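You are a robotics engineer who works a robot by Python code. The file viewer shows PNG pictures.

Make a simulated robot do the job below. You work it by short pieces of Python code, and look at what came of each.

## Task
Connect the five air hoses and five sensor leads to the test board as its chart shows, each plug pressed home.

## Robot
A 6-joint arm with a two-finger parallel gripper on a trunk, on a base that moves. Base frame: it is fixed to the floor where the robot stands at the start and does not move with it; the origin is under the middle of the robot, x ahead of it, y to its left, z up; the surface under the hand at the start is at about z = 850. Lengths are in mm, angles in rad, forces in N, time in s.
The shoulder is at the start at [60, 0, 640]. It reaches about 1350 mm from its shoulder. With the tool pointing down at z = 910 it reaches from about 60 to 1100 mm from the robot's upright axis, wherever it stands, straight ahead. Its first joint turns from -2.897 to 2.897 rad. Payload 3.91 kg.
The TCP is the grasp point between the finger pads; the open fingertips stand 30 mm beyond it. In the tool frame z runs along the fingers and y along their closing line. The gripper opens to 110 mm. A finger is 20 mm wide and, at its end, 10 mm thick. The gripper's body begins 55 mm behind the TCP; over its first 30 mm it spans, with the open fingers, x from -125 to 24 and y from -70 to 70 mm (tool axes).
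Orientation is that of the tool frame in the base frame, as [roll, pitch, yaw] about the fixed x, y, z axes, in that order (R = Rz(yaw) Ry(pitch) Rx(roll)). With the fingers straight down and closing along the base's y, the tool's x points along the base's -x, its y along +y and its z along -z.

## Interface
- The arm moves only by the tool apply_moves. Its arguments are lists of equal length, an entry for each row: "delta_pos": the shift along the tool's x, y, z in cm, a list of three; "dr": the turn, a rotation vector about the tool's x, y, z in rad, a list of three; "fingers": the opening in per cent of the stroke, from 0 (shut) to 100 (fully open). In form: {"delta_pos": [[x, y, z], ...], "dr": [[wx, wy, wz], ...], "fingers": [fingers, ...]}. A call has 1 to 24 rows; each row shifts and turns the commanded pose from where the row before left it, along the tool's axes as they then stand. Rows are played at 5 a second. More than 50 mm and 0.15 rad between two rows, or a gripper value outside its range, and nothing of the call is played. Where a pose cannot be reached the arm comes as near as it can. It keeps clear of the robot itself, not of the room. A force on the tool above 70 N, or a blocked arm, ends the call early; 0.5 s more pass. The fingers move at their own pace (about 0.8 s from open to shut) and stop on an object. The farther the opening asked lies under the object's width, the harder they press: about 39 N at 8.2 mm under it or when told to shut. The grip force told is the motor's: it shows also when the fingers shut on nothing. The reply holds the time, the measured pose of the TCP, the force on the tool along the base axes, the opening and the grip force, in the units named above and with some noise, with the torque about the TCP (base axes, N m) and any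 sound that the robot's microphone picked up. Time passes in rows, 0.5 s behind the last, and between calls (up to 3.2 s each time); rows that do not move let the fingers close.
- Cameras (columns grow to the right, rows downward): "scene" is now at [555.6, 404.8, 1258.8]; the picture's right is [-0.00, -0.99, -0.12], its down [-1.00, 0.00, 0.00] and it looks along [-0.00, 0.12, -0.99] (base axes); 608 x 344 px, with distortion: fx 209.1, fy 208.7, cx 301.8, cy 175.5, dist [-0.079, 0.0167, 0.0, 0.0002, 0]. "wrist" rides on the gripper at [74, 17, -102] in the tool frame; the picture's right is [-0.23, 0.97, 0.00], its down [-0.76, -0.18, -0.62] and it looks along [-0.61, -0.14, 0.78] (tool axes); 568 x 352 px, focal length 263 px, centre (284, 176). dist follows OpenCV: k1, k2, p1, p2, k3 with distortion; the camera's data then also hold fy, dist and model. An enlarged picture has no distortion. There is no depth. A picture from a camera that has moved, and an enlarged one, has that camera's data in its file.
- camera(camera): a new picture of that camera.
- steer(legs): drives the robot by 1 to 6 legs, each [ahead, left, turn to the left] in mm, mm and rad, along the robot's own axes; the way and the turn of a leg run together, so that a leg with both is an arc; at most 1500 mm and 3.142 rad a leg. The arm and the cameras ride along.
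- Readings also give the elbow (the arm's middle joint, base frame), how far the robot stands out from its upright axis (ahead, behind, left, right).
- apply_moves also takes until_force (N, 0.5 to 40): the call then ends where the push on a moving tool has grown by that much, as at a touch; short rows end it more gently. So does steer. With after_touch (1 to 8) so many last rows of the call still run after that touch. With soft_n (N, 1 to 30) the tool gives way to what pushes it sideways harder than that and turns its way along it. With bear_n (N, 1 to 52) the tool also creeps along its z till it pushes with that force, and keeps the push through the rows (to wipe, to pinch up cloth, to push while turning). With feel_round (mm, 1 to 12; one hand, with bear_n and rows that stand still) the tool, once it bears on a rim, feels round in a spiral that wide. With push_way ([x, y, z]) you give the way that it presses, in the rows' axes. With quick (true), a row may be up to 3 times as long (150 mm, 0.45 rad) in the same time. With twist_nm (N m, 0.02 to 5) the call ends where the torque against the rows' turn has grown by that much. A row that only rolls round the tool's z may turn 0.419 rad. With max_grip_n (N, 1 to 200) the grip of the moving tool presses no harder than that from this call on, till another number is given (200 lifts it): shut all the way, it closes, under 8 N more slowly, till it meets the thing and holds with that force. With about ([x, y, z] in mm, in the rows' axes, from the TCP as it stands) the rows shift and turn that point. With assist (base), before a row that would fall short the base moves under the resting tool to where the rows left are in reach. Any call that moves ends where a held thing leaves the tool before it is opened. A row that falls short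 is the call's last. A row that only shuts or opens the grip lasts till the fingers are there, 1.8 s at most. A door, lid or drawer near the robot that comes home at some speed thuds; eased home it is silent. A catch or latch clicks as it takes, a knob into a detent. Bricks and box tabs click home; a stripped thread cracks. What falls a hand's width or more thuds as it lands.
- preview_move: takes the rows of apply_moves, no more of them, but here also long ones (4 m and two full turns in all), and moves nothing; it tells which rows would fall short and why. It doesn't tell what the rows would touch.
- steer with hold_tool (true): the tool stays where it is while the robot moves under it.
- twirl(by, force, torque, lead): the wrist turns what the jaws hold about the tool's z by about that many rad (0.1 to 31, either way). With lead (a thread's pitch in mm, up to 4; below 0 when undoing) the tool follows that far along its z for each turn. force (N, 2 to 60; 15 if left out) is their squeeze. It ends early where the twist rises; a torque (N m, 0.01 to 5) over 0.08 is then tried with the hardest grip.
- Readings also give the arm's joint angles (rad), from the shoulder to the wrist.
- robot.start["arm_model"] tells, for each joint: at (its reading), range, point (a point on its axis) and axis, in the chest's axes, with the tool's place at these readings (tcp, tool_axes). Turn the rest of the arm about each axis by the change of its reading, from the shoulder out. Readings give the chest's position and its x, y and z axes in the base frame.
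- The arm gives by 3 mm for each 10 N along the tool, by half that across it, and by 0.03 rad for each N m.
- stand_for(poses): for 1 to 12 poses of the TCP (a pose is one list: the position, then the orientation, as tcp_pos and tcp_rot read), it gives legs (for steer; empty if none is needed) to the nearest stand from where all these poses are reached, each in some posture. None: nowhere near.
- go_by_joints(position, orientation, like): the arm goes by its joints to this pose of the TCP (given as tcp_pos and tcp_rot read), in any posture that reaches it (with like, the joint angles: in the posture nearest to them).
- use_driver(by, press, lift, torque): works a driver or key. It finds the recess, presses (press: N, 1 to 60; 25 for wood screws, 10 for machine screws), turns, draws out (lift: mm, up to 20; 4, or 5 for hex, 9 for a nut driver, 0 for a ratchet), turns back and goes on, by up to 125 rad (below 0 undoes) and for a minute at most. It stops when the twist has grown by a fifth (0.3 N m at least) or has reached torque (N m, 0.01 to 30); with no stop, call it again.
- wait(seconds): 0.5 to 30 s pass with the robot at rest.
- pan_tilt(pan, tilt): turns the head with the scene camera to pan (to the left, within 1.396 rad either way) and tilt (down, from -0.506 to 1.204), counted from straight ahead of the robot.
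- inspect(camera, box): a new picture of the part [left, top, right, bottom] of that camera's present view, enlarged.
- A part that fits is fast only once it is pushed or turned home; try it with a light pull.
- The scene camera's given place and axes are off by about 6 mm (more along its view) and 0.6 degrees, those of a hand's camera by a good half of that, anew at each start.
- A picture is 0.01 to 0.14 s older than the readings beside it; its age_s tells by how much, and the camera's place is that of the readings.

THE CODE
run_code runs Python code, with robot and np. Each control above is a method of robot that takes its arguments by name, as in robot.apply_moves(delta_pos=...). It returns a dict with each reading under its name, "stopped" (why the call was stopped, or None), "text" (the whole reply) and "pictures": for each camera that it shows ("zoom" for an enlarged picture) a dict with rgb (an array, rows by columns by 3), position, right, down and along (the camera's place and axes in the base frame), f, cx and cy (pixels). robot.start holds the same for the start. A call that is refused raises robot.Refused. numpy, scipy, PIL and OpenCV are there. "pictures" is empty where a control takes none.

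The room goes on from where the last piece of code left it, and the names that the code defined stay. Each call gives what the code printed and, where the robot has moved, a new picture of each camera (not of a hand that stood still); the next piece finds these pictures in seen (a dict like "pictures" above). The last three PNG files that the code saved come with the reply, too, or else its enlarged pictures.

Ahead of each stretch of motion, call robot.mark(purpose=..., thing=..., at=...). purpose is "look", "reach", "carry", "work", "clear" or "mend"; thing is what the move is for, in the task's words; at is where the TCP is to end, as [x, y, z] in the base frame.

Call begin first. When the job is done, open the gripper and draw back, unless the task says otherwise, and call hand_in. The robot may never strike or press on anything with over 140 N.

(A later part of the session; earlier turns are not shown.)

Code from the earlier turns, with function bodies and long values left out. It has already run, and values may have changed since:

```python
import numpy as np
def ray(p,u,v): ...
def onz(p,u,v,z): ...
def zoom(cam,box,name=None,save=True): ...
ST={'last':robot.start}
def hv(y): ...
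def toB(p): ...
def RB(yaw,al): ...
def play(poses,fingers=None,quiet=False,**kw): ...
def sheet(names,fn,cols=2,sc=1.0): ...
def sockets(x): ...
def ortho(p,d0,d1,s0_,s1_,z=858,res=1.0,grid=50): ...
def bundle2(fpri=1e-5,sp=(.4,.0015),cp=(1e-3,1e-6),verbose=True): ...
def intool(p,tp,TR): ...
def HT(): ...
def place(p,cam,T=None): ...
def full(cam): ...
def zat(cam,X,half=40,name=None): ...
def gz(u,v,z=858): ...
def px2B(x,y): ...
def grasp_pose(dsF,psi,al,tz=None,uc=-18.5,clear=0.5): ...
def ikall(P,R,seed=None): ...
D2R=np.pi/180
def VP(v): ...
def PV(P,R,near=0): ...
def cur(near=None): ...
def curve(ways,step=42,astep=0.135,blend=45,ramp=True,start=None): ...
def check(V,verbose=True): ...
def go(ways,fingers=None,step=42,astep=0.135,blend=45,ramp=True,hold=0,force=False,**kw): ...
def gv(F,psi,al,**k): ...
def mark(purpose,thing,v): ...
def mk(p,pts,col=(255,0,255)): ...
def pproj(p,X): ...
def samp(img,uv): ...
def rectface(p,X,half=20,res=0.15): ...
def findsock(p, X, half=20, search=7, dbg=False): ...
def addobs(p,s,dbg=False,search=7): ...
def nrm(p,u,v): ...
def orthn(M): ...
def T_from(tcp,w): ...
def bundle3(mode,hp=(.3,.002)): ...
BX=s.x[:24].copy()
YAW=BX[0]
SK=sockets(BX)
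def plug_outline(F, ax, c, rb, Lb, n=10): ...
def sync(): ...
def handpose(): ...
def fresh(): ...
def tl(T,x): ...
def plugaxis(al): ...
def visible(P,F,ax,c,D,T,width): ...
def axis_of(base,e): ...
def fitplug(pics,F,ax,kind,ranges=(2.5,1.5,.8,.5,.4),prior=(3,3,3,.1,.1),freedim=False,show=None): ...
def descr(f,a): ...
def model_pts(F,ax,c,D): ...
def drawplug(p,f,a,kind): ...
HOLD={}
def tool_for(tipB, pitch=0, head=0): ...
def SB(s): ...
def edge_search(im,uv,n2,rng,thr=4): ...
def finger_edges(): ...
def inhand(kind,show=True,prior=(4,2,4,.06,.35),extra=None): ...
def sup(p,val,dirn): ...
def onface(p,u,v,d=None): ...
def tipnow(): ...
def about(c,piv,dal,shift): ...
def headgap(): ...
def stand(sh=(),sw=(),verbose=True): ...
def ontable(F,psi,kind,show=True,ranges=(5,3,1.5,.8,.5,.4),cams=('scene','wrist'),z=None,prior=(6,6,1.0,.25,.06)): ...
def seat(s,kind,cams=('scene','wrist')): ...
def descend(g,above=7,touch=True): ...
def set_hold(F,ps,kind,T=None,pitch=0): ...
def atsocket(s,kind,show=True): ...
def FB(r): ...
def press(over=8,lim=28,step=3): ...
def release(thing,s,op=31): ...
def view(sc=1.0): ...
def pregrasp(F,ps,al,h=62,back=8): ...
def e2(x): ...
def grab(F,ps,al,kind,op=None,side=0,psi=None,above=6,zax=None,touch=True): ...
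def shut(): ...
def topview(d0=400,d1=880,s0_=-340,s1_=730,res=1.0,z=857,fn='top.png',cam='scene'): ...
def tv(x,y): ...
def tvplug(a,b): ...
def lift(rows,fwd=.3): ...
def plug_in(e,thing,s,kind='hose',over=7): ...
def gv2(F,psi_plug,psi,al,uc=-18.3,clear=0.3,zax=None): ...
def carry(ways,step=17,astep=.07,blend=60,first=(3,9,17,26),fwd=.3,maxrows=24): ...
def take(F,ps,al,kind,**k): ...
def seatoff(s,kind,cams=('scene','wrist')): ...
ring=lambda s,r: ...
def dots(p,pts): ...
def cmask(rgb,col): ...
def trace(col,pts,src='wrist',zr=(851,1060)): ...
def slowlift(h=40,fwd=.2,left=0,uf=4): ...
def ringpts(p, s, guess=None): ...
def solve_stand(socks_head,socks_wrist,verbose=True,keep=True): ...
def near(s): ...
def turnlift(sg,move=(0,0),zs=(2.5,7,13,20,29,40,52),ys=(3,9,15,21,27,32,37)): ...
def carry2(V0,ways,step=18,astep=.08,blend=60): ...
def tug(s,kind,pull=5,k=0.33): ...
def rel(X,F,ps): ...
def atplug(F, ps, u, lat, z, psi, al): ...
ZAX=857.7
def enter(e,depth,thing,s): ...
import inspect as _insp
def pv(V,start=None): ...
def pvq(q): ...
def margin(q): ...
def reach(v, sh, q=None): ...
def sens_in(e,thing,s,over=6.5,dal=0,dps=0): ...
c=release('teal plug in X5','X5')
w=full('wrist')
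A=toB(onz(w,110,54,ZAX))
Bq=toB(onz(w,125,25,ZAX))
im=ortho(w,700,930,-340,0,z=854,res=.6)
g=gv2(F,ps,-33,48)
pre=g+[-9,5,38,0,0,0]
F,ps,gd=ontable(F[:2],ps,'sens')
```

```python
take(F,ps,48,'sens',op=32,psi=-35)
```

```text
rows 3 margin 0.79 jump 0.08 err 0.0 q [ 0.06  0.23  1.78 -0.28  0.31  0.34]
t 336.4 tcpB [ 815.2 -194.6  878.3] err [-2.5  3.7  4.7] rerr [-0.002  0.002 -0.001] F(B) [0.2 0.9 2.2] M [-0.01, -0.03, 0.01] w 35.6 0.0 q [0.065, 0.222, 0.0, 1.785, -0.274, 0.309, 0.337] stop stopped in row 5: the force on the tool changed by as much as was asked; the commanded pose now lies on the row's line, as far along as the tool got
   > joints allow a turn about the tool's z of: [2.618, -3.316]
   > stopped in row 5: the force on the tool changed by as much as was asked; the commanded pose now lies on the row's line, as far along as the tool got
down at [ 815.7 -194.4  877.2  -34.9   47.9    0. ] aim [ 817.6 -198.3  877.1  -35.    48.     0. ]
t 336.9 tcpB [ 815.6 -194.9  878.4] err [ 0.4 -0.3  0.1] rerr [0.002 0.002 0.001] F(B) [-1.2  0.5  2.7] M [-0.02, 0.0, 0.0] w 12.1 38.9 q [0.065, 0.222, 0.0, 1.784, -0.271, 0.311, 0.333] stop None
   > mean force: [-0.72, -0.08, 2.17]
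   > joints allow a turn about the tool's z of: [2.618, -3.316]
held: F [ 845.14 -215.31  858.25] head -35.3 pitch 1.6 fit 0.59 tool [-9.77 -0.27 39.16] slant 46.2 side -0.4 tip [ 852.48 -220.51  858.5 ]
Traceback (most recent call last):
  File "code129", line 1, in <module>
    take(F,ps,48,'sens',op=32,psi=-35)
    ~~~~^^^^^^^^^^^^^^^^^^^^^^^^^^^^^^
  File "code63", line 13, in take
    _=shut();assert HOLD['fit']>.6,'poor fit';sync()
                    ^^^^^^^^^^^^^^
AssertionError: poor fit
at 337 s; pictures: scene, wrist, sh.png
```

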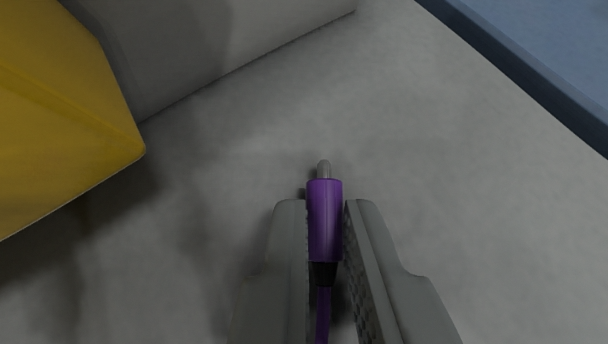

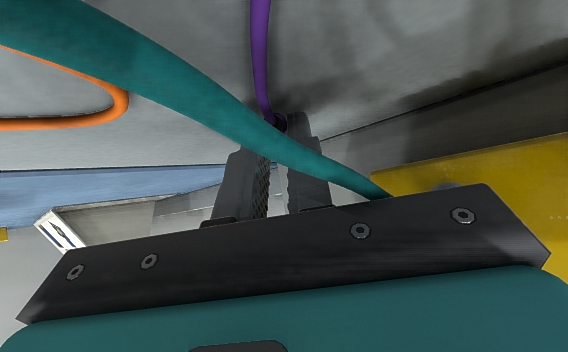

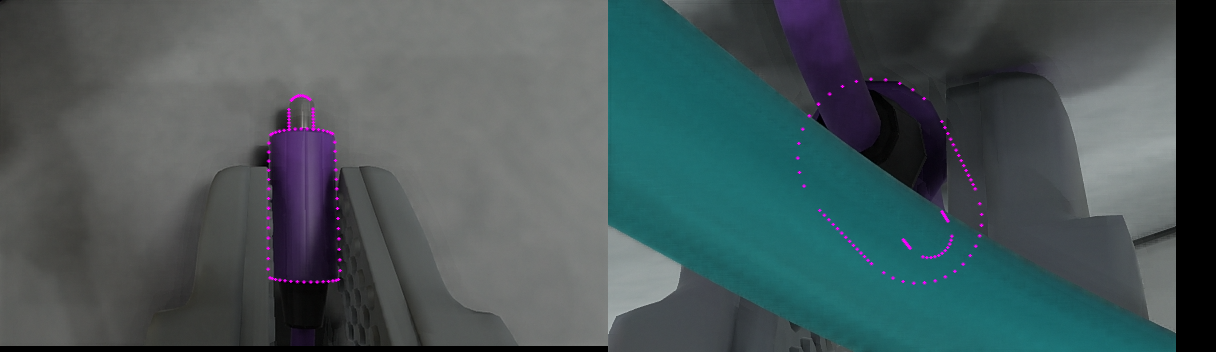

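```python
sync();HOLD['a']=plugaxis(47.5)[0]
v=tool_for(SB('HIGH')+[-12,0,0],pitch=-1.5);print(v.round(1))
mark('carry','purple sensor lead, second plug, to HIGH',v)
V0=turnlift(+1,move=(-14,-3),ys=(2,6,11,16,21,25,28))
r=carry2(V0,[[800,-185,1010,-2,46,0],[805,-170,1046,0,46,0],v],step=19,astep=.08,blend=30)
e=atsocket('HIGH','sens')
```

```text
[ 815.  -167.9 1051.6    0.    46.     0. ]
rows 16 margin 0.78 jump 0.31 err 0.0001 q [ 0.15  0.18  1.51  0.57  0.82 -0.85]
t 340.5 tcpB [ 813.3 -169.3 1051.4] err [-1.7 -1.4 -0.2] rerr [-0.001 -0.002  0.005] F(B) [ 0.8  0.5 -0.4] M [-0.01, 0.02, -0.01] w 12.1 39.2 q [0.159, 0.178, 0.0, 1.511, 0.579, 0.826, -0.85] stop None
   > joints allow a turn about the tool's z of: [3.84, -2.094]
stand: dT [ 0.85 -2.13  0.15] sd [0.11 0.11 0.16] head [-2.74 -1.09  0.3 ] edges 32 [('sHIGH', 72, 0.04), ('sLOW', 72, 0.04), ('sX5', 46, 0.11), ('wLOW', 72, 0.04), ('wPART', 72, 0.05)]
held: F [ 848.79 -171.97 1030.61] head -1.4 pitch -1.4 fit 0.9 tool [-9.45 -0.45 39.36] slant 47.5 side -1.2 tip [ 857.78 -172.18 1030.39]
to go [13.16  4.    0.84] head gap [  27.7 1130.7]
at 341 s; pictures: scene, wrist, sh.png
```

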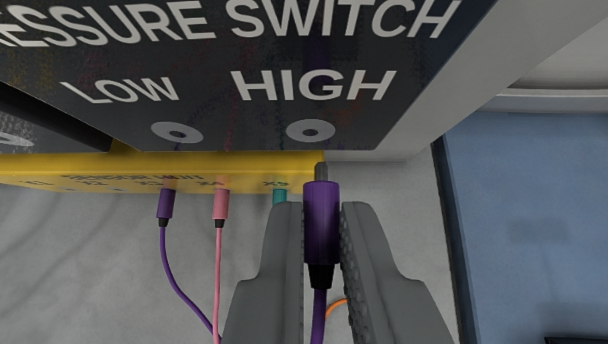

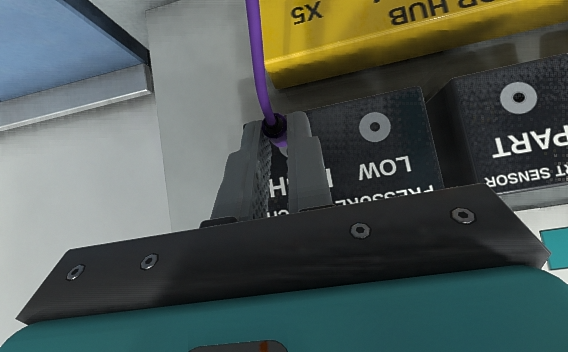

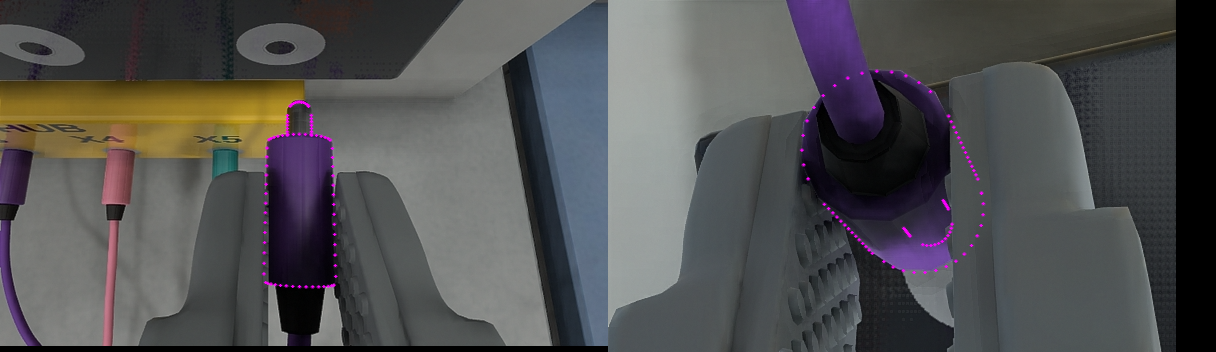

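```python
out=sens_in(e,'purple plug','HIGH',dal=1.3,dps=1.2)
```

```text
t 343.4 tcpB [ 834.8 -167.  1051. ] err [-7.2  1.4  0.1] rerr [-0.003  0.011 -0.001] F(B) [-20.1   1.7  -3.2] M [-0.15, 0.37, 0.0] w 12.1 38.9 q [0.143, 0.211, 0.0, 1.471, 0.592, 0.831, -0.86] stop None
   > joints allow a turn about the tool's z of: [3.84, -2.094]
   > heard: snap
t 344.2 tcpB [ 834.6 -166.8 1050.5] err [0.3 1.4 0.1] rerr [ 0.003 -0.002  0.001] F(B) [-0.4 -3.5 -2. ] M [-0.1, 0.01, -0.1] w 12.1 38.8 q [0.145, 0.204, 0.0, 1.484, 0.604, 0.815, -0.871] stop None
   > mean force: [-0.71, -3.65, -0.88]
   > joints allow a turn about the tool's z of: [3.84, -2.094]
t 344.7 tcpB [ 834.6 -166.8 1050.5] err [0.9 1.4 0.1] rerr [ 0.003 -0.002  0.001] F(B) [ 0.5 -3.3 -1.3] M [-0.08, 0.06, -0.11] w 12.1 39.2 q [0.145, 0.204, 0.0, 1.484, 0.604, 0.815, -0.871] stop None
   > joints allow a turn about the tool's z of: [3.84, -2.094]
held: F [ 870.9  -168.09 1031.47] head -0.1 pitch 0.1 fit 0.93 tool [-9.4  -0.35 39.45] slant 47.4 side -1.1 tip [ 879.9  -168.11 1031.48]
pull [ 0.5 -3.3 -1.3] gap to face 0.04 refs 3
at 345 s; pictures: scene, wrist, sh.png
```

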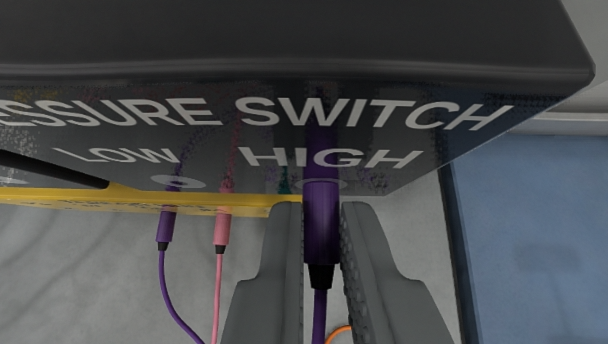

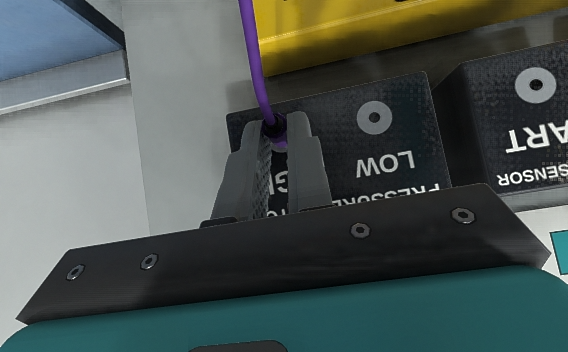

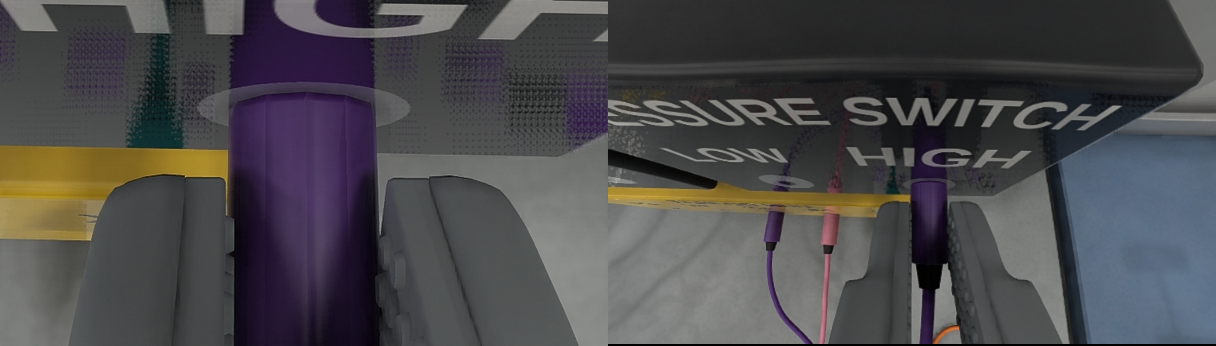

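```python
r=play([VP(cur()+[-0.6,0,0,0,0,0])]*2)
c=release('purple plug in HIGH','HIGH')
mark('reach','teal sensor lead, second plug',np.array([480,130,880,0,40,0.]))
r=go([c+[-36,0,40,0,0,0],[700,-90,1095,0,45,0],[570,50,1060,0,42,0]],fingers=28,step=42)
stand(verbose=False)
im=topview(380,880,-340,500,res=0.8)
```

```text
t 345.2 tcpB [ 834.1 -165.6 1051.4] err [1.1 2.5 1. ] rerr [ 0.005 -0.003  0.001] F(B) [ 3.  -4.3 -1.6] M [-0.07, -0.05, -0.15] w 12.1 39.0 q [0.145, 0.202, 0.0, 1.485, 0.607, 0.812, -0.873] stop None
   > joints allow a turn about the tool's z of: [3.84, -2.094]
rows 11 margin 0.56 jump 0.07 err 0.0 q [ 0.02 -0.35  2.01  0.4   0.84 -0.62]
t 348.7 tcpB [ 568.    52.7 1059.9] err [-2.   2.7 -0.1] rerr [ 0.005 -0.007  0.001] F(B) [-0.2  0.4  0.3] M [0.01, -0.03, -0.01] w 31.0 0.0 q [0.021, -0.354, 0.0, 2.011, 0.405, 0.84, -0.625] stop None
   > joints allow a turn about the tool's z of: [3.491, -2.269]
at 349 s; pictures: scene, wrist, top.png
```

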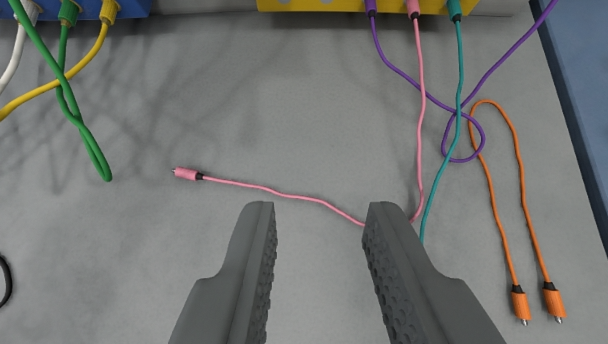

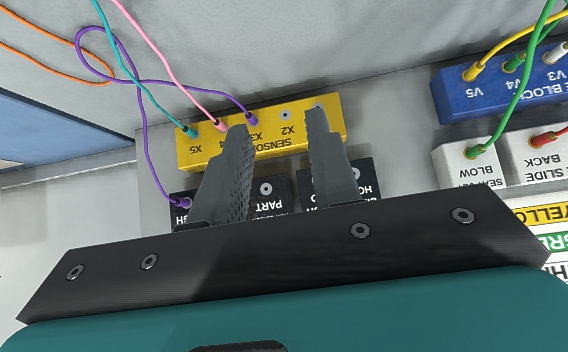

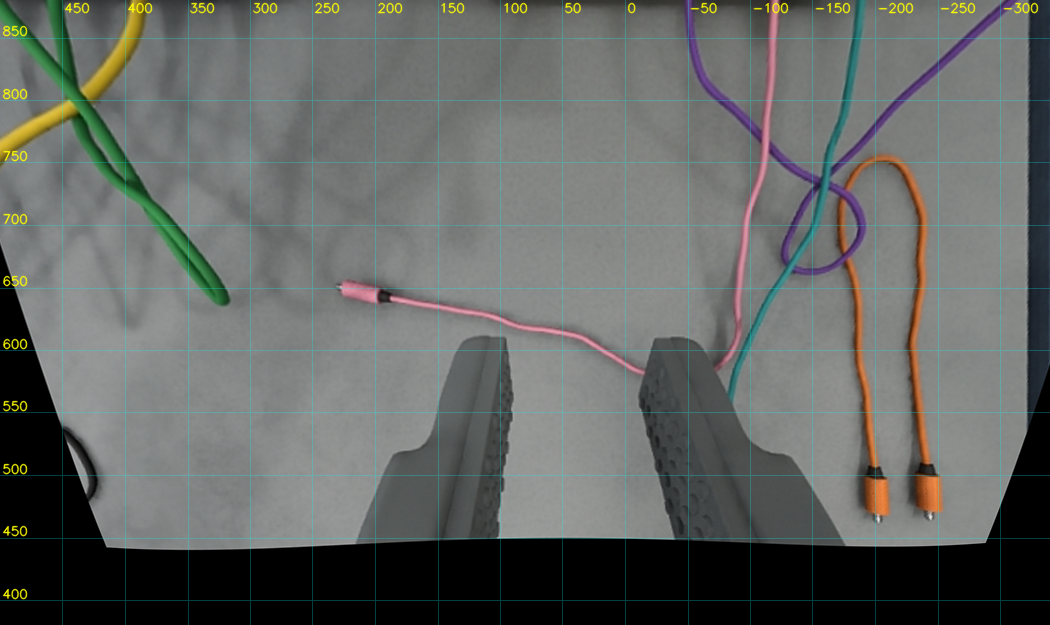

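```python
v=np.array([430,20,1030,8,42,0.])
mark('look','teal sensor lead, second plug',v)
V=curve([v],42,.135,45,True);print(pv(V))
r=go([v],fingers=28,step=42)
stand(verbose=False)
im=topview(300,760,-340,500,res=0.8)
```

```text
every row is in reach
rows 5 margin 0.42 jump 0.14 err 0.0 q [ 0.37 -0.49  2.15  0.65  1.1  -1.13]
t 350.8 tcpB [ 429.4   24.3 1032.9] err [-0.6  4.3  2.9] rerr [-0.001  0.001  0.002] F(B) [ 0.5  0.8 -0.7] M [0.01, -0.03, 0.03] w 31.0 0.1 q [0.37, -0.503, 0.0, 2.149, 0.651, 1.105, -1.124] stop None
   > joints allow a turn about the tool's z of: [4.014, -1.745]
at 351 s; pictures: scene, wrist, top.png
```

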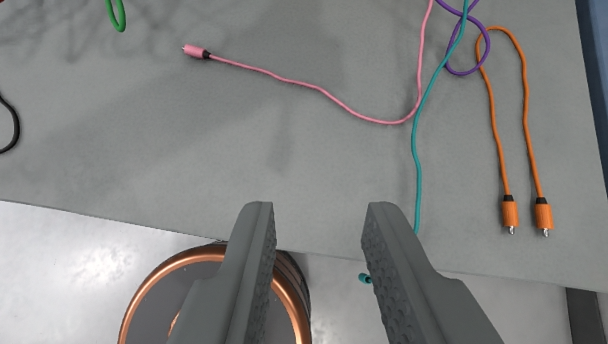

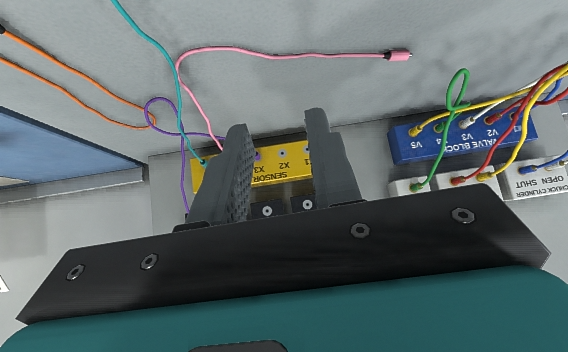

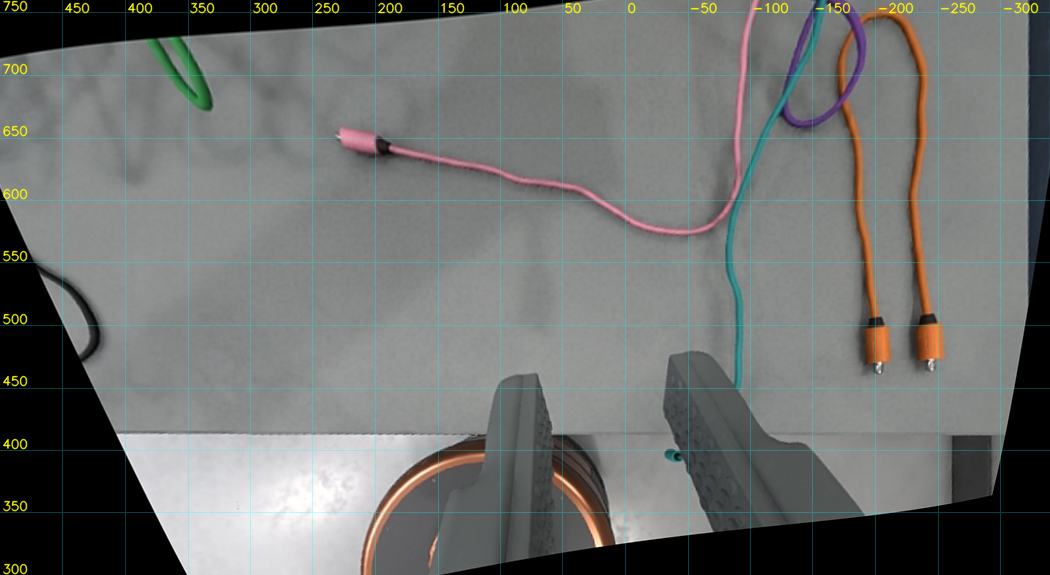

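```python
f_=full('scene')
z1=place(zoom('scene',[330,250,430,307]),'scene');z2=place(zoom('scene',[340,180,480,260]),'scene')
o,d=ray(f_,365,278);print('cam',toB(o))
for z in (780,760,740,720,700): print(z,toB(o+d*(z-o[2])/d[2]).round(0),round((z-o[2])/d[2]))
sheet([z1['rgb'],z2['rgb']],'sh.png',2)
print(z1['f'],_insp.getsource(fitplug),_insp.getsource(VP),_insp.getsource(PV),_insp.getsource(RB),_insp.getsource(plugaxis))
```

```text
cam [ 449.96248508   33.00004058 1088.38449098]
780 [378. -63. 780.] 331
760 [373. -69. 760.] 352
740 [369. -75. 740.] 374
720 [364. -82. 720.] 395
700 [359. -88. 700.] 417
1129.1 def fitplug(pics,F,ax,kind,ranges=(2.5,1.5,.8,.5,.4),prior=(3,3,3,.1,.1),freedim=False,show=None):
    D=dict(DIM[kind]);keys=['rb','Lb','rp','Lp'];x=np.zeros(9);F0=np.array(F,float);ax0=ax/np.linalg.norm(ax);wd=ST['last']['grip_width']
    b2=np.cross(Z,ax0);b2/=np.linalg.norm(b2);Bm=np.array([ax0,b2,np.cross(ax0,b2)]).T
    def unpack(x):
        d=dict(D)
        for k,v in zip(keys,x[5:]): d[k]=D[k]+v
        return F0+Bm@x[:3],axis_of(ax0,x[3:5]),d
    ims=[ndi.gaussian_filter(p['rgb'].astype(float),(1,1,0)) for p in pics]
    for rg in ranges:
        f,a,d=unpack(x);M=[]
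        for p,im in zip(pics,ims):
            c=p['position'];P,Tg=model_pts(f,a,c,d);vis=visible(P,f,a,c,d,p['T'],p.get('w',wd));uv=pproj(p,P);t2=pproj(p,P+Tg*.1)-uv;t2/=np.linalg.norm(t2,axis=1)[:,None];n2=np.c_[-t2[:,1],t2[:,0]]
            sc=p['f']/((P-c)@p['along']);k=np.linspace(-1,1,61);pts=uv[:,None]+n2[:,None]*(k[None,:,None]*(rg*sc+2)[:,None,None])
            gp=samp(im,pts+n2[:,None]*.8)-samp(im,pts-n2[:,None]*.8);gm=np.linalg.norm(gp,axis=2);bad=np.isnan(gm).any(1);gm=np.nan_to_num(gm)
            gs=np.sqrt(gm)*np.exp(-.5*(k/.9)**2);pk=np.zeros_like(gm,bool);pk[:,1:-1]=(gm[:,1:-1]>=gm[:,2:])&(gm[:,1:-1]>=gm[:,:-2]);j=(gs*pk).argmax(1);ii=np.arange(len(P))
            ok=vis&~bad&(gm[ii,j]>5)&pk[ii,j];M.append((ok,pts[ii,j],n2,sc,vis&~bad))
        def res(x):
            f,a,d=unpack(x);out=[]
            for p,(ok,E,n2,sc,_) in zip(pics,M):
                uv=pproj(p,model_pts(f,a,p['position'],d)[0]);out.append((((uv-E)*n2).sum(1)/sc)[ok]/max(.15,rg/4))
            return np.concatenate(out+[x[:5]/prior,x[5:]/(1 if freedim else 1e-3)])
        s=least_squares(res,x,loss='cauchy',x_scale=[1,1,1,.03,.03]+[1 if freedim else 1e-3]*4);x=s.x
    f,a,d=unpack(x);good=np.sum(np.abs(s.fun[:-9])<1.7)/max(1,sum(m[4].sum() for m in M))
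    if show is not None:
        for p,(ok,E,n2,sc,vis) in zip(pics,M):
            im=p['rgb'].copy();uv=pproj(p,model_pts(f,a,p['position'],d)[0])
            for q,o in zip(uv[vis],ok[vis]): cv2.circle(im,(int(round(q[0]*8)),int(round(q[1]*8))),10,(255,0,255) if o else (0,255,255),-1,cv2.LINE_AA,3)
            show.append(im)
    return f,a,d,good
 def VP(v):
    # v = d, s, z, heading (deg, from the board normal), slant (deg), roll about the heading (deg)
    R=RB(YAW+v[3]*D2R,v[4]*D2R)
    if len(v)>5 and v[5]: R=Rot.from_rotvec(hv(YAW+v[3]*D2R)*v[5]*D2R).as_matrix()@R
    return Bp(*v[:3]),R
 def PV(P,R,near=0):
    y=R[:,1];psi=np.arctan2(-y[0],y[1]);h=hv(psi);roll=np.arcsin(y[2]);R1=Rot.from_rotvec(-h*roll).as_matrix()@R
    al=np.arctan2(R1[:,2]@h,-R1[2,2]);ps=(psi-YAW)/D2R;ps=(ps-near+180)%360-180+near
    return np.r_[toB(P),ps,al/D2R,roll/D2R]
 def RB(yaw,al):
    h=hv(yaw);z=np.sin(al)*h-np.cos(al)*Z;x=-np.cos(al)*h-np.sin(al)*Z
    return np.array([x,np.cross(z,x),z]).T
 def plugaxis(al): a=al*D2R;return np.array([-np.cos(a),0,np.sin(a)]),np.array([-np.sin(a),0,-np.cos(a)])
at 351 s; pictures: sh.png
```

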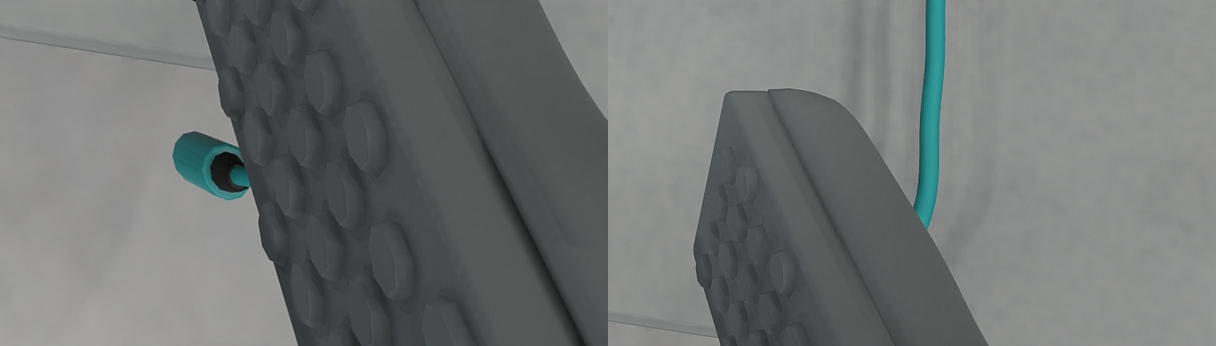

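```python
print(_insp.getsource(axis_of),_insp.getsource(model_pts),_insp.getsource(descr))
oR,dR=ray(z1,226,172);oF,dF=ray(z1,196,153)
for L in (290,310,330):
    Rr_=oR+dR/np.linalg.norm(dR)*L
    u=dF/np.linalg.norm(dF);b=u@(Rr_-oF);t=b+np.sqrt(28**2-(np.sum((Rr_-oF)**2)-b*b));Ff=oF+u*t
    f,a,d_,gd=fitplug([z1],Ff,(Ff-Rr_)/28,'sens',ranges=(2,1.2,.8,.5),prior=(30,30,30,.3,.3))
    print(L,toB(Ff).round(1),toB((Ff-Rr_)/28).round(2),'->',toB(f).round(1),toB(a).round(2),round(gd,2))
sheet([drawplug(z1,f,a,'sens')],'sh.png',1,1.5)
sync()
for psi in (-135,-150,-165):
    g=np.r_[np.array([380,-54])+14*e2(psi),803,psi,-42,0];pre=g+np.r_[62*e2(psi),0,0,0,0]
    V=curve([[345,-50,975,-60,10,0],[320,-95,880,-125,-28,0],pre,g],42,.135,45,True);print(psi,pre.round());check(V);print(pv(V[:24])[:300])
```

```text
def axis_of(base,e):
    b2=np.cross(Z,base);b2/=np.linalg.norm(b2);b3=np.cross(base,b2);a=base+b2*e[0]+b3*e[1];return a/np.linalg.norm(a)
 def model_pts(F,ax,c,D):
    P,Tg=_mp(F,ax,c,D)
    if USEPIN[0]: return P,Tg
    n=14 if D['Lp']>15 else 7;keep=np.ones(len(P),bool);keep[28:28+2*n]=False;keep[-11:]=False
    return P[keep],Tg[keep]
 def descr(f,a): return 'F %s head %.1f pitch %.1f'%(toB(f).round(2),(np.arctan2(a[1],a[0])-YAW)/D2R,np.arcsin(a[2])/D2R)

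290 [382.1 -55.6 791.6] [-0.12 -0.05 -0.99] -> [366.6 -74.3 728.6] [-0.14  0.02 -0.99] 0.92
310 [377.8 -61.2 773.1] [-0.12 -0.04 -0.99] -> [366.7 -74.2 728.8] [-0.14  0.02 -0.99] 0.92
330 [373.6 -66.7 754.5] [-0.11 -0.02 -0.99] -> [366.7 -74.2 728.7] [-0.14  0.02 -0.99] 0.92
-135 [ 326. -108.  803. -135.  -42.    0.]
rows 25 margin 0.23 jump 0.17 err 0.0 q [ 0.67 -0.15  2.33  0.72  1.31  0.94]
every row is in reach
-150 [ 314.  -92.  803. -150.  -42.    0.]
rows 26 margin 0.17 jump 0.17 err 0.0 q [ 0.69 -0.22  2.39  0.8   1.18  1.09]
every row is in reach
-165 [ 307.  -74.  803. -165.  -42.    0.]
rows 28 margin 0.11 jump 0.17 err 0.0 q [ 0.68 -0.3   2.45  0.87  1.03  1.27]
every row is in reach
at 351 s; pictures: scene, wrist, sh.png
```

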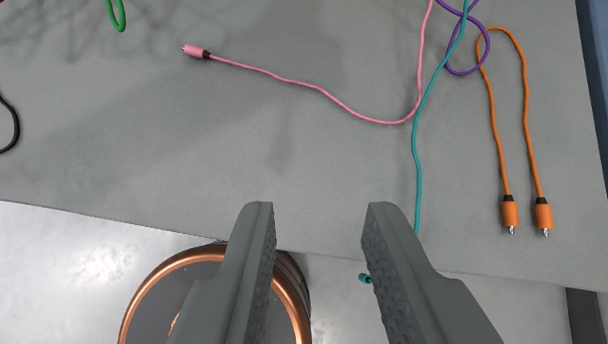

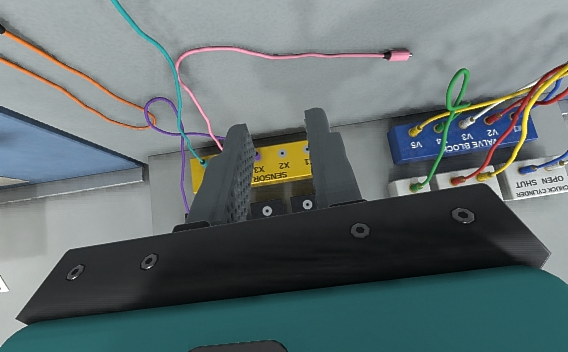

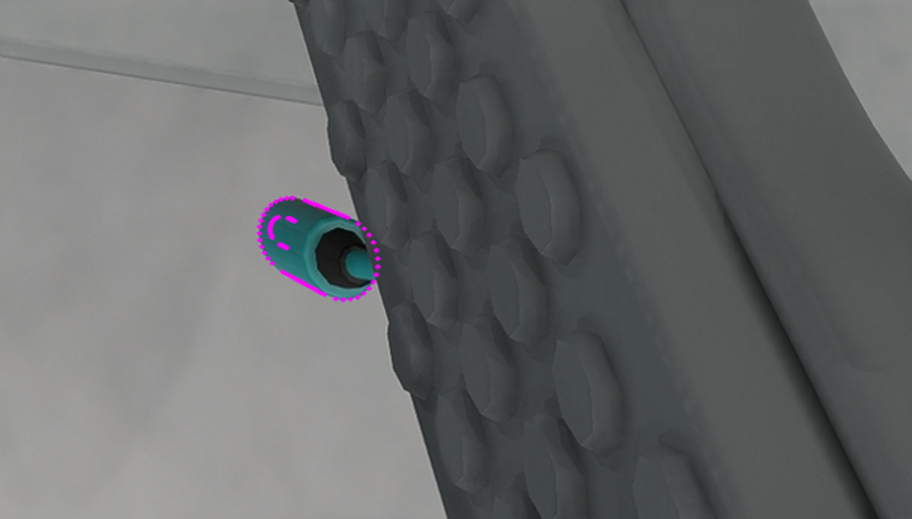

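```python
def airgrasp(f,a,psi,sl=47,Ft=(-11,0,34.5),off=0):
    at,nt=plugaxis(sl);n=hv(YAW+psi*D2R);n=n-a*(n@a);n/=np.linalg.norm(n)
    R=np.array([a,n,np.cross(a,n)]).T@np.array([at,nt,np.cross(at,nt)])
    return PV(f-R@np.array(Ft)+n*off,R,psi)
Fa,Aa=f.copy(),a.copy()
g=airgrasp(Fa,Aa,-135);pre=airgrasp(Fa,Aa,-135,off=58);print(g.round(1),pre.round(1))
ways=[[350,-60,965,-58,12,0],[318,-115,850,-120,-24,pre[5]*.7],pre]
V=curve(ways,42,.14,45,True);ok=check(V);t=pv(V[:24]);print(t[:300],len(V))
assert ok and 'every' in t and len(V)<=24
mark('mend','teal sensor lead, second plug, dangling over the table edge',g)
r=go(ways,fingers=30,step=42,astep=.14)
stand(verbose=False)
p1=zat('scene',Fa-Aa*12,45);p2=zat('wrist',Fa-Aa*12,35)
sheet([drawplug(p,Fa,Aa,'sens') for p in (p1,p2)],'sh.png',2)
```

```text
[ 360.4  -85.9  762.4 -135.   -38.1   -6.4] [ 320.  -127.1  767.4 -135.   -38.1   -6.4]
rows 23 margin 0.29 jump 0.17 err 0.0 q [ 0.79 -0.04  2.28  0.56  1.35  0.92]
every row is in reach 23
rows 23 margin 0.29 jump 0.17 err 0.0 q [ 0.79 -0.04  2.28  0.56  1.35  0.92]
t 356.6 tcpB [ 321.2 -128.8  764.5] err [ 1.2 -1.7 -2.9] rerr [-0.004 -0.003 -0.   ] F(B) [ 0.1 -0.3  0.4] M [0.01, 0.02, -0.01] w 33.3 0.0 q [0.791, -0.033, 0.0, 2.283, 0.564, 1.34, 0.909] stop None
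   > joints allow a turn about the tool's z of: [2.094, -3.84]
at 357 s; pictures: scene, wrist, sh.png
```

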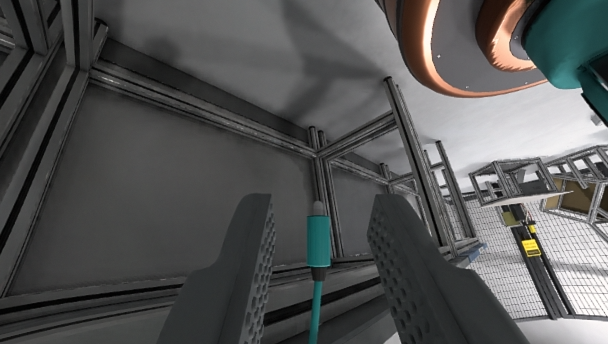

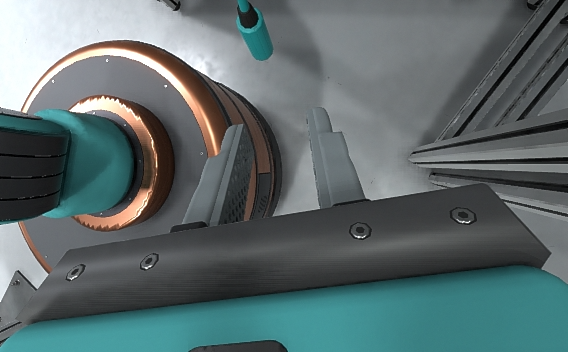

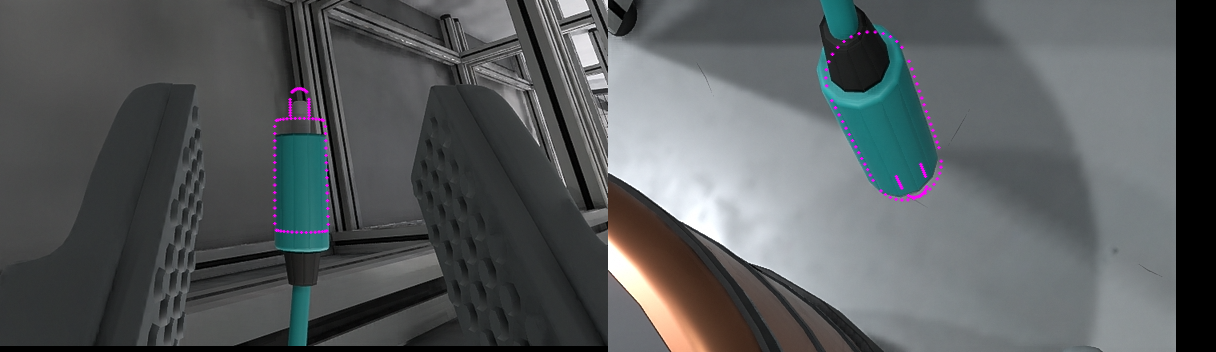

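```python
f,a,d_,gd=fitplug([p1,p2],Fa-Aa*4,Aa,'sens',ranges=(3,2,1.2,.8,.5,.4),prior=(6,6,6,.2,.2));print(toB(f).round(1),toB(a).round(3),gd)
assert gd>.75
ims0=[drawplug(p,f,a,'sens') for p in (p1,p2)]
g=airgrasp(f,a,-135);print(g.round(1));sync()
mark('mend','teal sensor lead, second plug: grip it where it hangs',g)
r=go([g],fingers=28,step=20)
T=fresh();HOLD['F']=T[1].T@(f-T[0]);HOLD['a']=T[1].T@a;HOLD['kind']='sens';print(HOLD)
assert np.linalg.norm(HOLD['F']-[-11,0,34.5])<4.5
r=play([ST['cmd']],[0]);stand(verbose=False);HOLD['F'][1]=0;ims=inhand('sens',extra=ims0);sync()
```

```text
[366.1 -75.2 733.1] [-0.136  0.028 -0.99 ] 0.7889908256880734
[ 359.7  -87.1  766.7 -135.   -38.6   -6.7]
rows 5 margin 0.24 jump 0.03 err 0.0001 q [ 0.68 -0.07  2.32  0.62  1.3   0.98]
t 358.1 tcpB [361.3 -86.4 768.3] err [1.7 0.7 1.6] rerr [ 0.    -0.005 -0.003] F(B) [ 0.4 -0.4 -1.3] M [0.0, 0.01, 0.0] w 31.3 0.1 q [0.682, -0.073, 0.0, 2.318, 0.618, 1.306, 0.984] stop None
   > joints allow a turn about the tool's z of: [1.92, -3.84]
{'F': array([-12.0712894 ,   0.90152916,  35.14243993]), 'a': array([-0.67828008, -0.00239739,  0.73479956]), 'kind': 'sens', 'fit': np.float64(0.9333333333333333), 'Fw': array([826.18251422, 286.7274358 , 910.72665408])}
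t 358.6 tcpB [361.2 -86.5 768.2] err [1.5 0.5 1.5] rerr [-0.001 -0.002 -0.002] F(B) [ 1.  -0.2  0. ] M [0.01, 0.02, 0.0] w 12.1 39.0 q [0.684, -0.073, 0.0, 2.318, 0.618, 1.307, 0.984] stop None
   > mean force: [0.12, 0.08, 0.23]
   > joints allow a turn about the tool's z of: [1.92, -3.84]
held: F [365.08 -74.66 732.43] head -190.1 pitch -80.9 fit 0.83 tool [-12.57  -0.01  35.67] slant 46.4 side -0.9 tip [363.68 -74.41 723.54]
at 359 s; pictures: scene, wrist, sh.png
```

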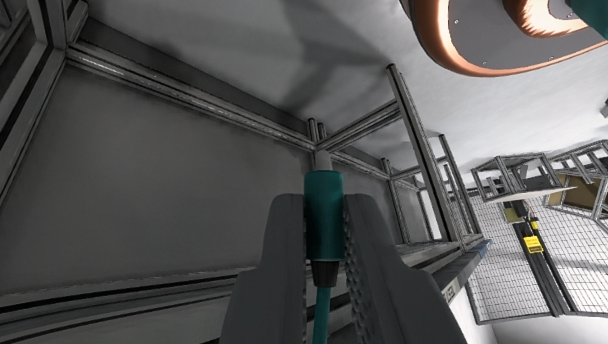

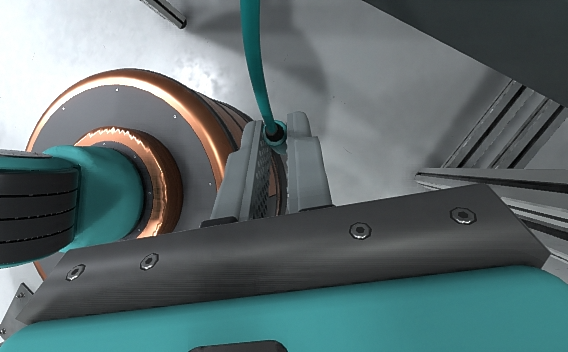

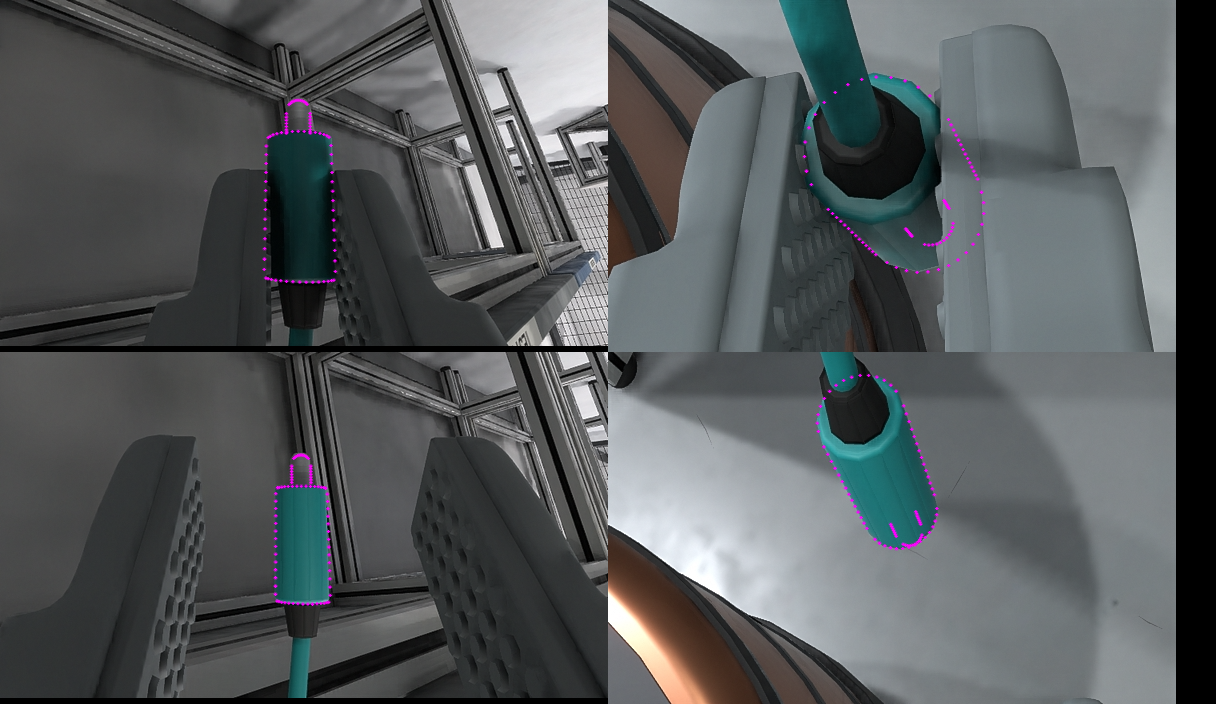

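```python
v=tool_for(SB('LOW')+[-12,0,0],pitch=-0.5);print(v.round(1))
mark('carry','teal sensor lead, second plug, to LOW',v)
ways=[[350,-92,812,-132,-22,-4],[352,-90,885,-118,5,0],[440,-75,965,-85,28,0],[600,-85,1020,-38,42,0],[760,-110,1049,-3,45,0],v]
V=curve(ways,24,.10,50,True);print(len(V),pv(V[:24])[:200])
def handpts(v,op=12):
    P,R=VP(v);pts=[[x,y,z] for x in(-10,10) for y in(-op/2-12,op/2+12) for z in(0,29)]+[[x,y,z] for x in(-30,24) for y in(-56,56) for z in(-55,-85)]+[[x,y,z] for x in (60,92) for y in (-12,45) for z in(-90,-125)]+[[x,y,z] for x,z in((-78,-34),(-125,-70)) for y in(-35,35)]
    return np.array([toB(P+R@np.array(p,float)) for p in pts])
print('edge clearance',[round(float(np.min([max(416-p[0],p[2]-851) for p in handpts(x)])),0) for x in V[:16]])
r=go(ways,step=24,astep=.10,blend=50)
e=atsocket('LOW','sens')
```

```text
[ 815.6 -112.6 1047.1    0.9   45.9    0. ]
35 every row is in reach
edge clearance [23.0, 22.0, 20.0, 23.0, 37.0, 41.0, 43.0, 40.0, 35.0, 29.0, 26.0, 37.0, 48.0, 59.0, 70.0, 79.0]
rows 35 margin 0.26 jump 0.16 err 0.0 q [ 0.09  0.14  1.57  0.55  0.78 -0.8 ]
t 362.9 tcpB [475.2 -81.4 976.5] err [ 0.2 -4.  -0.2] rerr [0.002 0.007 0.007] F(B) [-0.2  0.2  0.1] M [0.02, 0.02, 0.03] w 12.0 38.8 q [0.073, -0.291, 0.0, 2.07, -0.443, 1.019, 0.974] stop None
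   > joints allow a turn about the tool's z of: [1.92, -3.84]
t 366.8 tcpB [ 818.3 -117.9 1048.1] err [ 2.7 -5.4  1. ] rerr [-0.     0.004  0.007] F(B) [-0.7  0.6 -0.7] M [0.02, 0.02, -0.04] w 12.0 38.6 q [0.094, 0.141, 0.0, 1.56, 0.548, 0.791, -0.796] stop None
   > joints allow a turn about the tool's z of: [3.665, -2.094]
stand: dT [ 0.21 -1.97  0.25] sd [0.09 0.13 0.12] head [-2.81 -1.2   0.32] edges 30 [('sLOW', 72, 0.04), ('sHIGH', 52, 0.04), ('sPART', 72, 0.04), ('wHIGH', 32, 0.05), ('wPART', 72, 0.05)]
held: F [ 852.82 -119.54 1032.23] head -0.3 pitch -0.7 fit 0.93 tool [-12.37  -0.28  36.02] slant 46.5 side -1.0 tip [ 861.82 -119.59 1032.13]
to go [ 9.12  7.57 -0.9 ] head gap [  22.8 1127.9]
at 367 s; pictures: scene, wrist, sh.png
```

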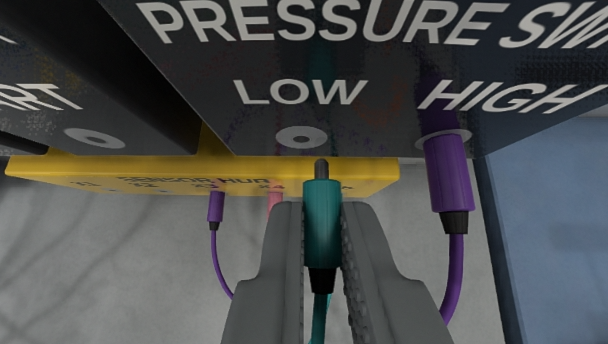

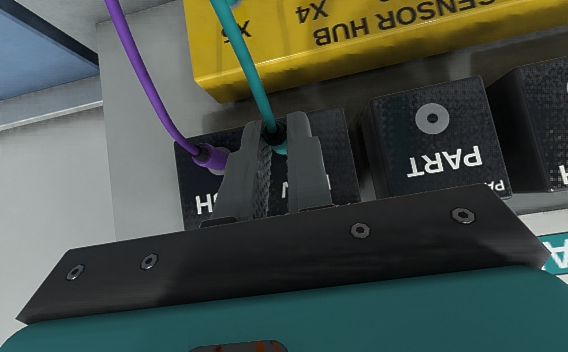

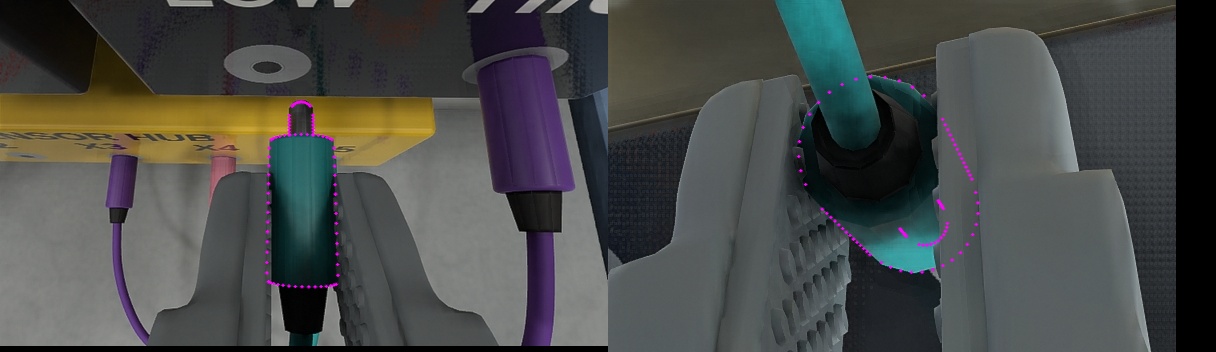

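```python
def lineup(e,s,stop=5.5):
    sync();c=cur();sh=np.r_[max(0,e[0]-stop),e[1],e[2],0,0,0]
    play([VP(c+sh*t) for t in (.6,1)],quiet=True);return atsocket(s,'sens')
def sens_in(e,thing,s,over=6.5,dal=0,dps=0):
    sync();c=cur();tipT=HOLD['F']+HOLD['a']*9
    c0=about(c,tipT,dal,np.zeros(3))
    if dps:
        X=tl(VP(c0),tipT);c0[3]+=dps;c0[:3]=toB(X-VP(c0)[1]@tipT)
    mark('work',thing+' into '+s,c0+[e[0]+9,e[1],e[2],0,0,0])
    k0=max(0.7,min(2,e[0]-6));n=int(np.ceil((e[0]+9+over-k0)/2.3))
    V=[c0+[k,e[1],e[2],0,0,0] for k in np.linspace(k0,e[0]+9+over,n+1)]
    r=play([VP(v) for v in V],until_force=27)
    heard='snap' in r['text'] or 'click' in r['text']
    if not heard:
        print('NO SNAP');stand(near(s)[1:4],near(s)[1:],verbose=False);inhand('sens');return None
    gap,f=tug(s,'sens',pull=5.5);sheet([ST['seatim'],full('scene')['rgb']],'sh.png',2);return gap,f
e=lineup(e,'LOW')
if np.hypot(e[1],e[2])<2.2: out=sens_in(e,'teal plug','LOW',dal=0.5)
```

```text
stand: dT [ 0.72 -1.8   0.49] sd [0.09 0.12 0.11] head [-2.79 -1.11  0.34] edges 30 [('sLOW', 72, 0.05), ('sHIGH', 52, 0.04), ('sPART', 72, 0.04), ('wHIGH', 52, 0.03), ('wPART', 72, 0.04)]
held: F [ 855.55 -112.11 1031.32] head -0.4 pitch -0.8 fit 0.96 tool [-12.36  -0.27  36.06] slant 46.6 side -1.0 tip [ 864.55 -112.17 1031.19]
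to go [6.39 0.15 0.03] head gap [  20. 1127.]
t 370.6 tcpB [ 836.2 -111.1 1046.7] err [-6.7  1.  -0.6] rerr [-0.007  0.008  0.   ] F(B) [-14.3   3.6  -2.5] M [-0.13, 0.37, 0.17] w 12.2 39.2 q [0.075, 0.166, 0.0, 1.534, 0.538, 0.791, -0.775] stop None
   > joints allow a turn about the tool's z of: [3.665, -2.094]
   > heard: snap
t 371.5 tcpB [ 835.8 -110.8 1046.3] err [-0.5  0.7 -0.6] rerr [ 0.001 -0.005  0.001] F(B) [ 0.7 -0.6  1.8] M [0.03, -0.08, 0.0] w 12.2 39.1 q [0.075, 0.159, 0.0, 1.546, 0.55, 0.771, -0.785] stop None
   > mean force: [0.2, 0.56, 1.76]
   > joints allow a turn about the tool's z of: [3.665, -2.094]
t 372.0 tcpB [ 835.9 -110.7 1046.2] err [ 0.   0.8 -0.7] rerr [-0.002 -0.008  0.001] F(B) [ 3.5 -0.6  2.2] M [0.05, -0.09, -0.07] w 12.2 38.7 q [0.075, 0.159, 0.0, 1.546, 0.552, 0.77, -0.785] stop None
   > joints allow a turn about the tool's z of: [3.665, -2.094]
held: F [ 870.8  -111.77 1031.33] head 2.5 pitch 4.9 fit 0.88 tool [-12.69   0.25  35.47] slant 41.8 side 1.9 tip [ 879.76 -111.37 1032.1 ]
pull [ 3.5 -0.6  2.2] gap to face 0.14 refs 2
at 372 s; pictures: scene, wrist, sh.png
```

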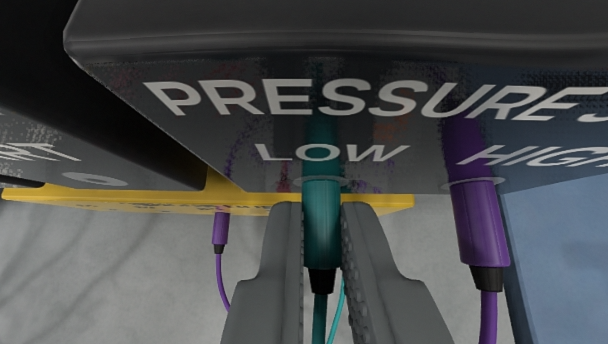

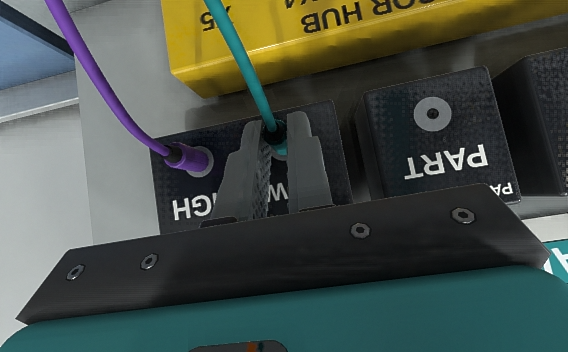

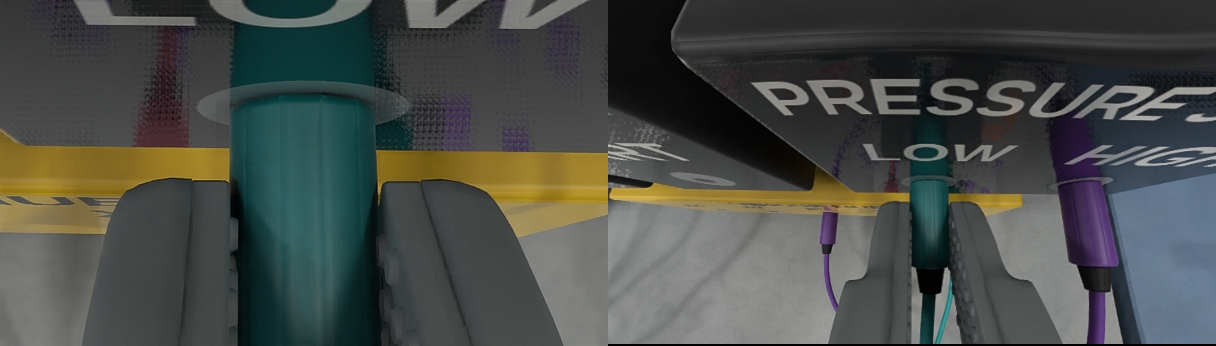

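```python
def level(s,thing,dal,dps,push=4.5):
    c=cur();piv=HOLD['F'].copy();X=tl(VP(c),piv)
    def at_(t,k):
        v=c.copy();v[4]+=dal*t;v[3]+=dps*t;v[:3]=toB(X-VP(v)[1]@piv)+[k,0,0];return v
    mark('work',thing+' in '+s+': level and press home',at_(1,0.3))
    r=play([VP(at_(t,k*push)) for t,k in [(.3,.3),(.6,.5),(.9,.7),(1,.9),(1,1)]],until_force=24)
    nb=[t for t in near(s) if t!=s];stand(nb[:3],nb,verbose=False);ims=inhand('sens',show=False);print('gap',BX[1]-toB(tl(HT(),HOLD['F']))[0])
    sheet(ims+[zat('scene',SK[s]-hv(YAW)*6,16)['rgb']],'sh.png',2)
level('LOW','teal plug',-4.6,-2.2,push=5.5)
```

```text
t 373.2 tcpB [ 836.4 -108.9 1049.2] err [-6.3  1.4 -0.4] rerr [ 0.    -0.003 -0.001] F(B) [-8.2 -0.3  0.1] M [-0.01, 0.12, 0.04] w 12.2 38.8 q [0.056, 0.175, 0.0, 1.501, 0.417, 0.833, -0.644] stop None
   > joints allow a turn about the tool's z of: [3.665, -2.269]
held: F [ 870.83 -111.62 1031.54] head -1.7 pitch -1.9 fit 0.95 tool [-12.87   0.15  35.52] slant 43.8 side -0.2 tip [ 879.83 -111.89 1031.24]
gap 0.10563915810473645
at 373 s; pictures: scene, wrist, sh.png
```

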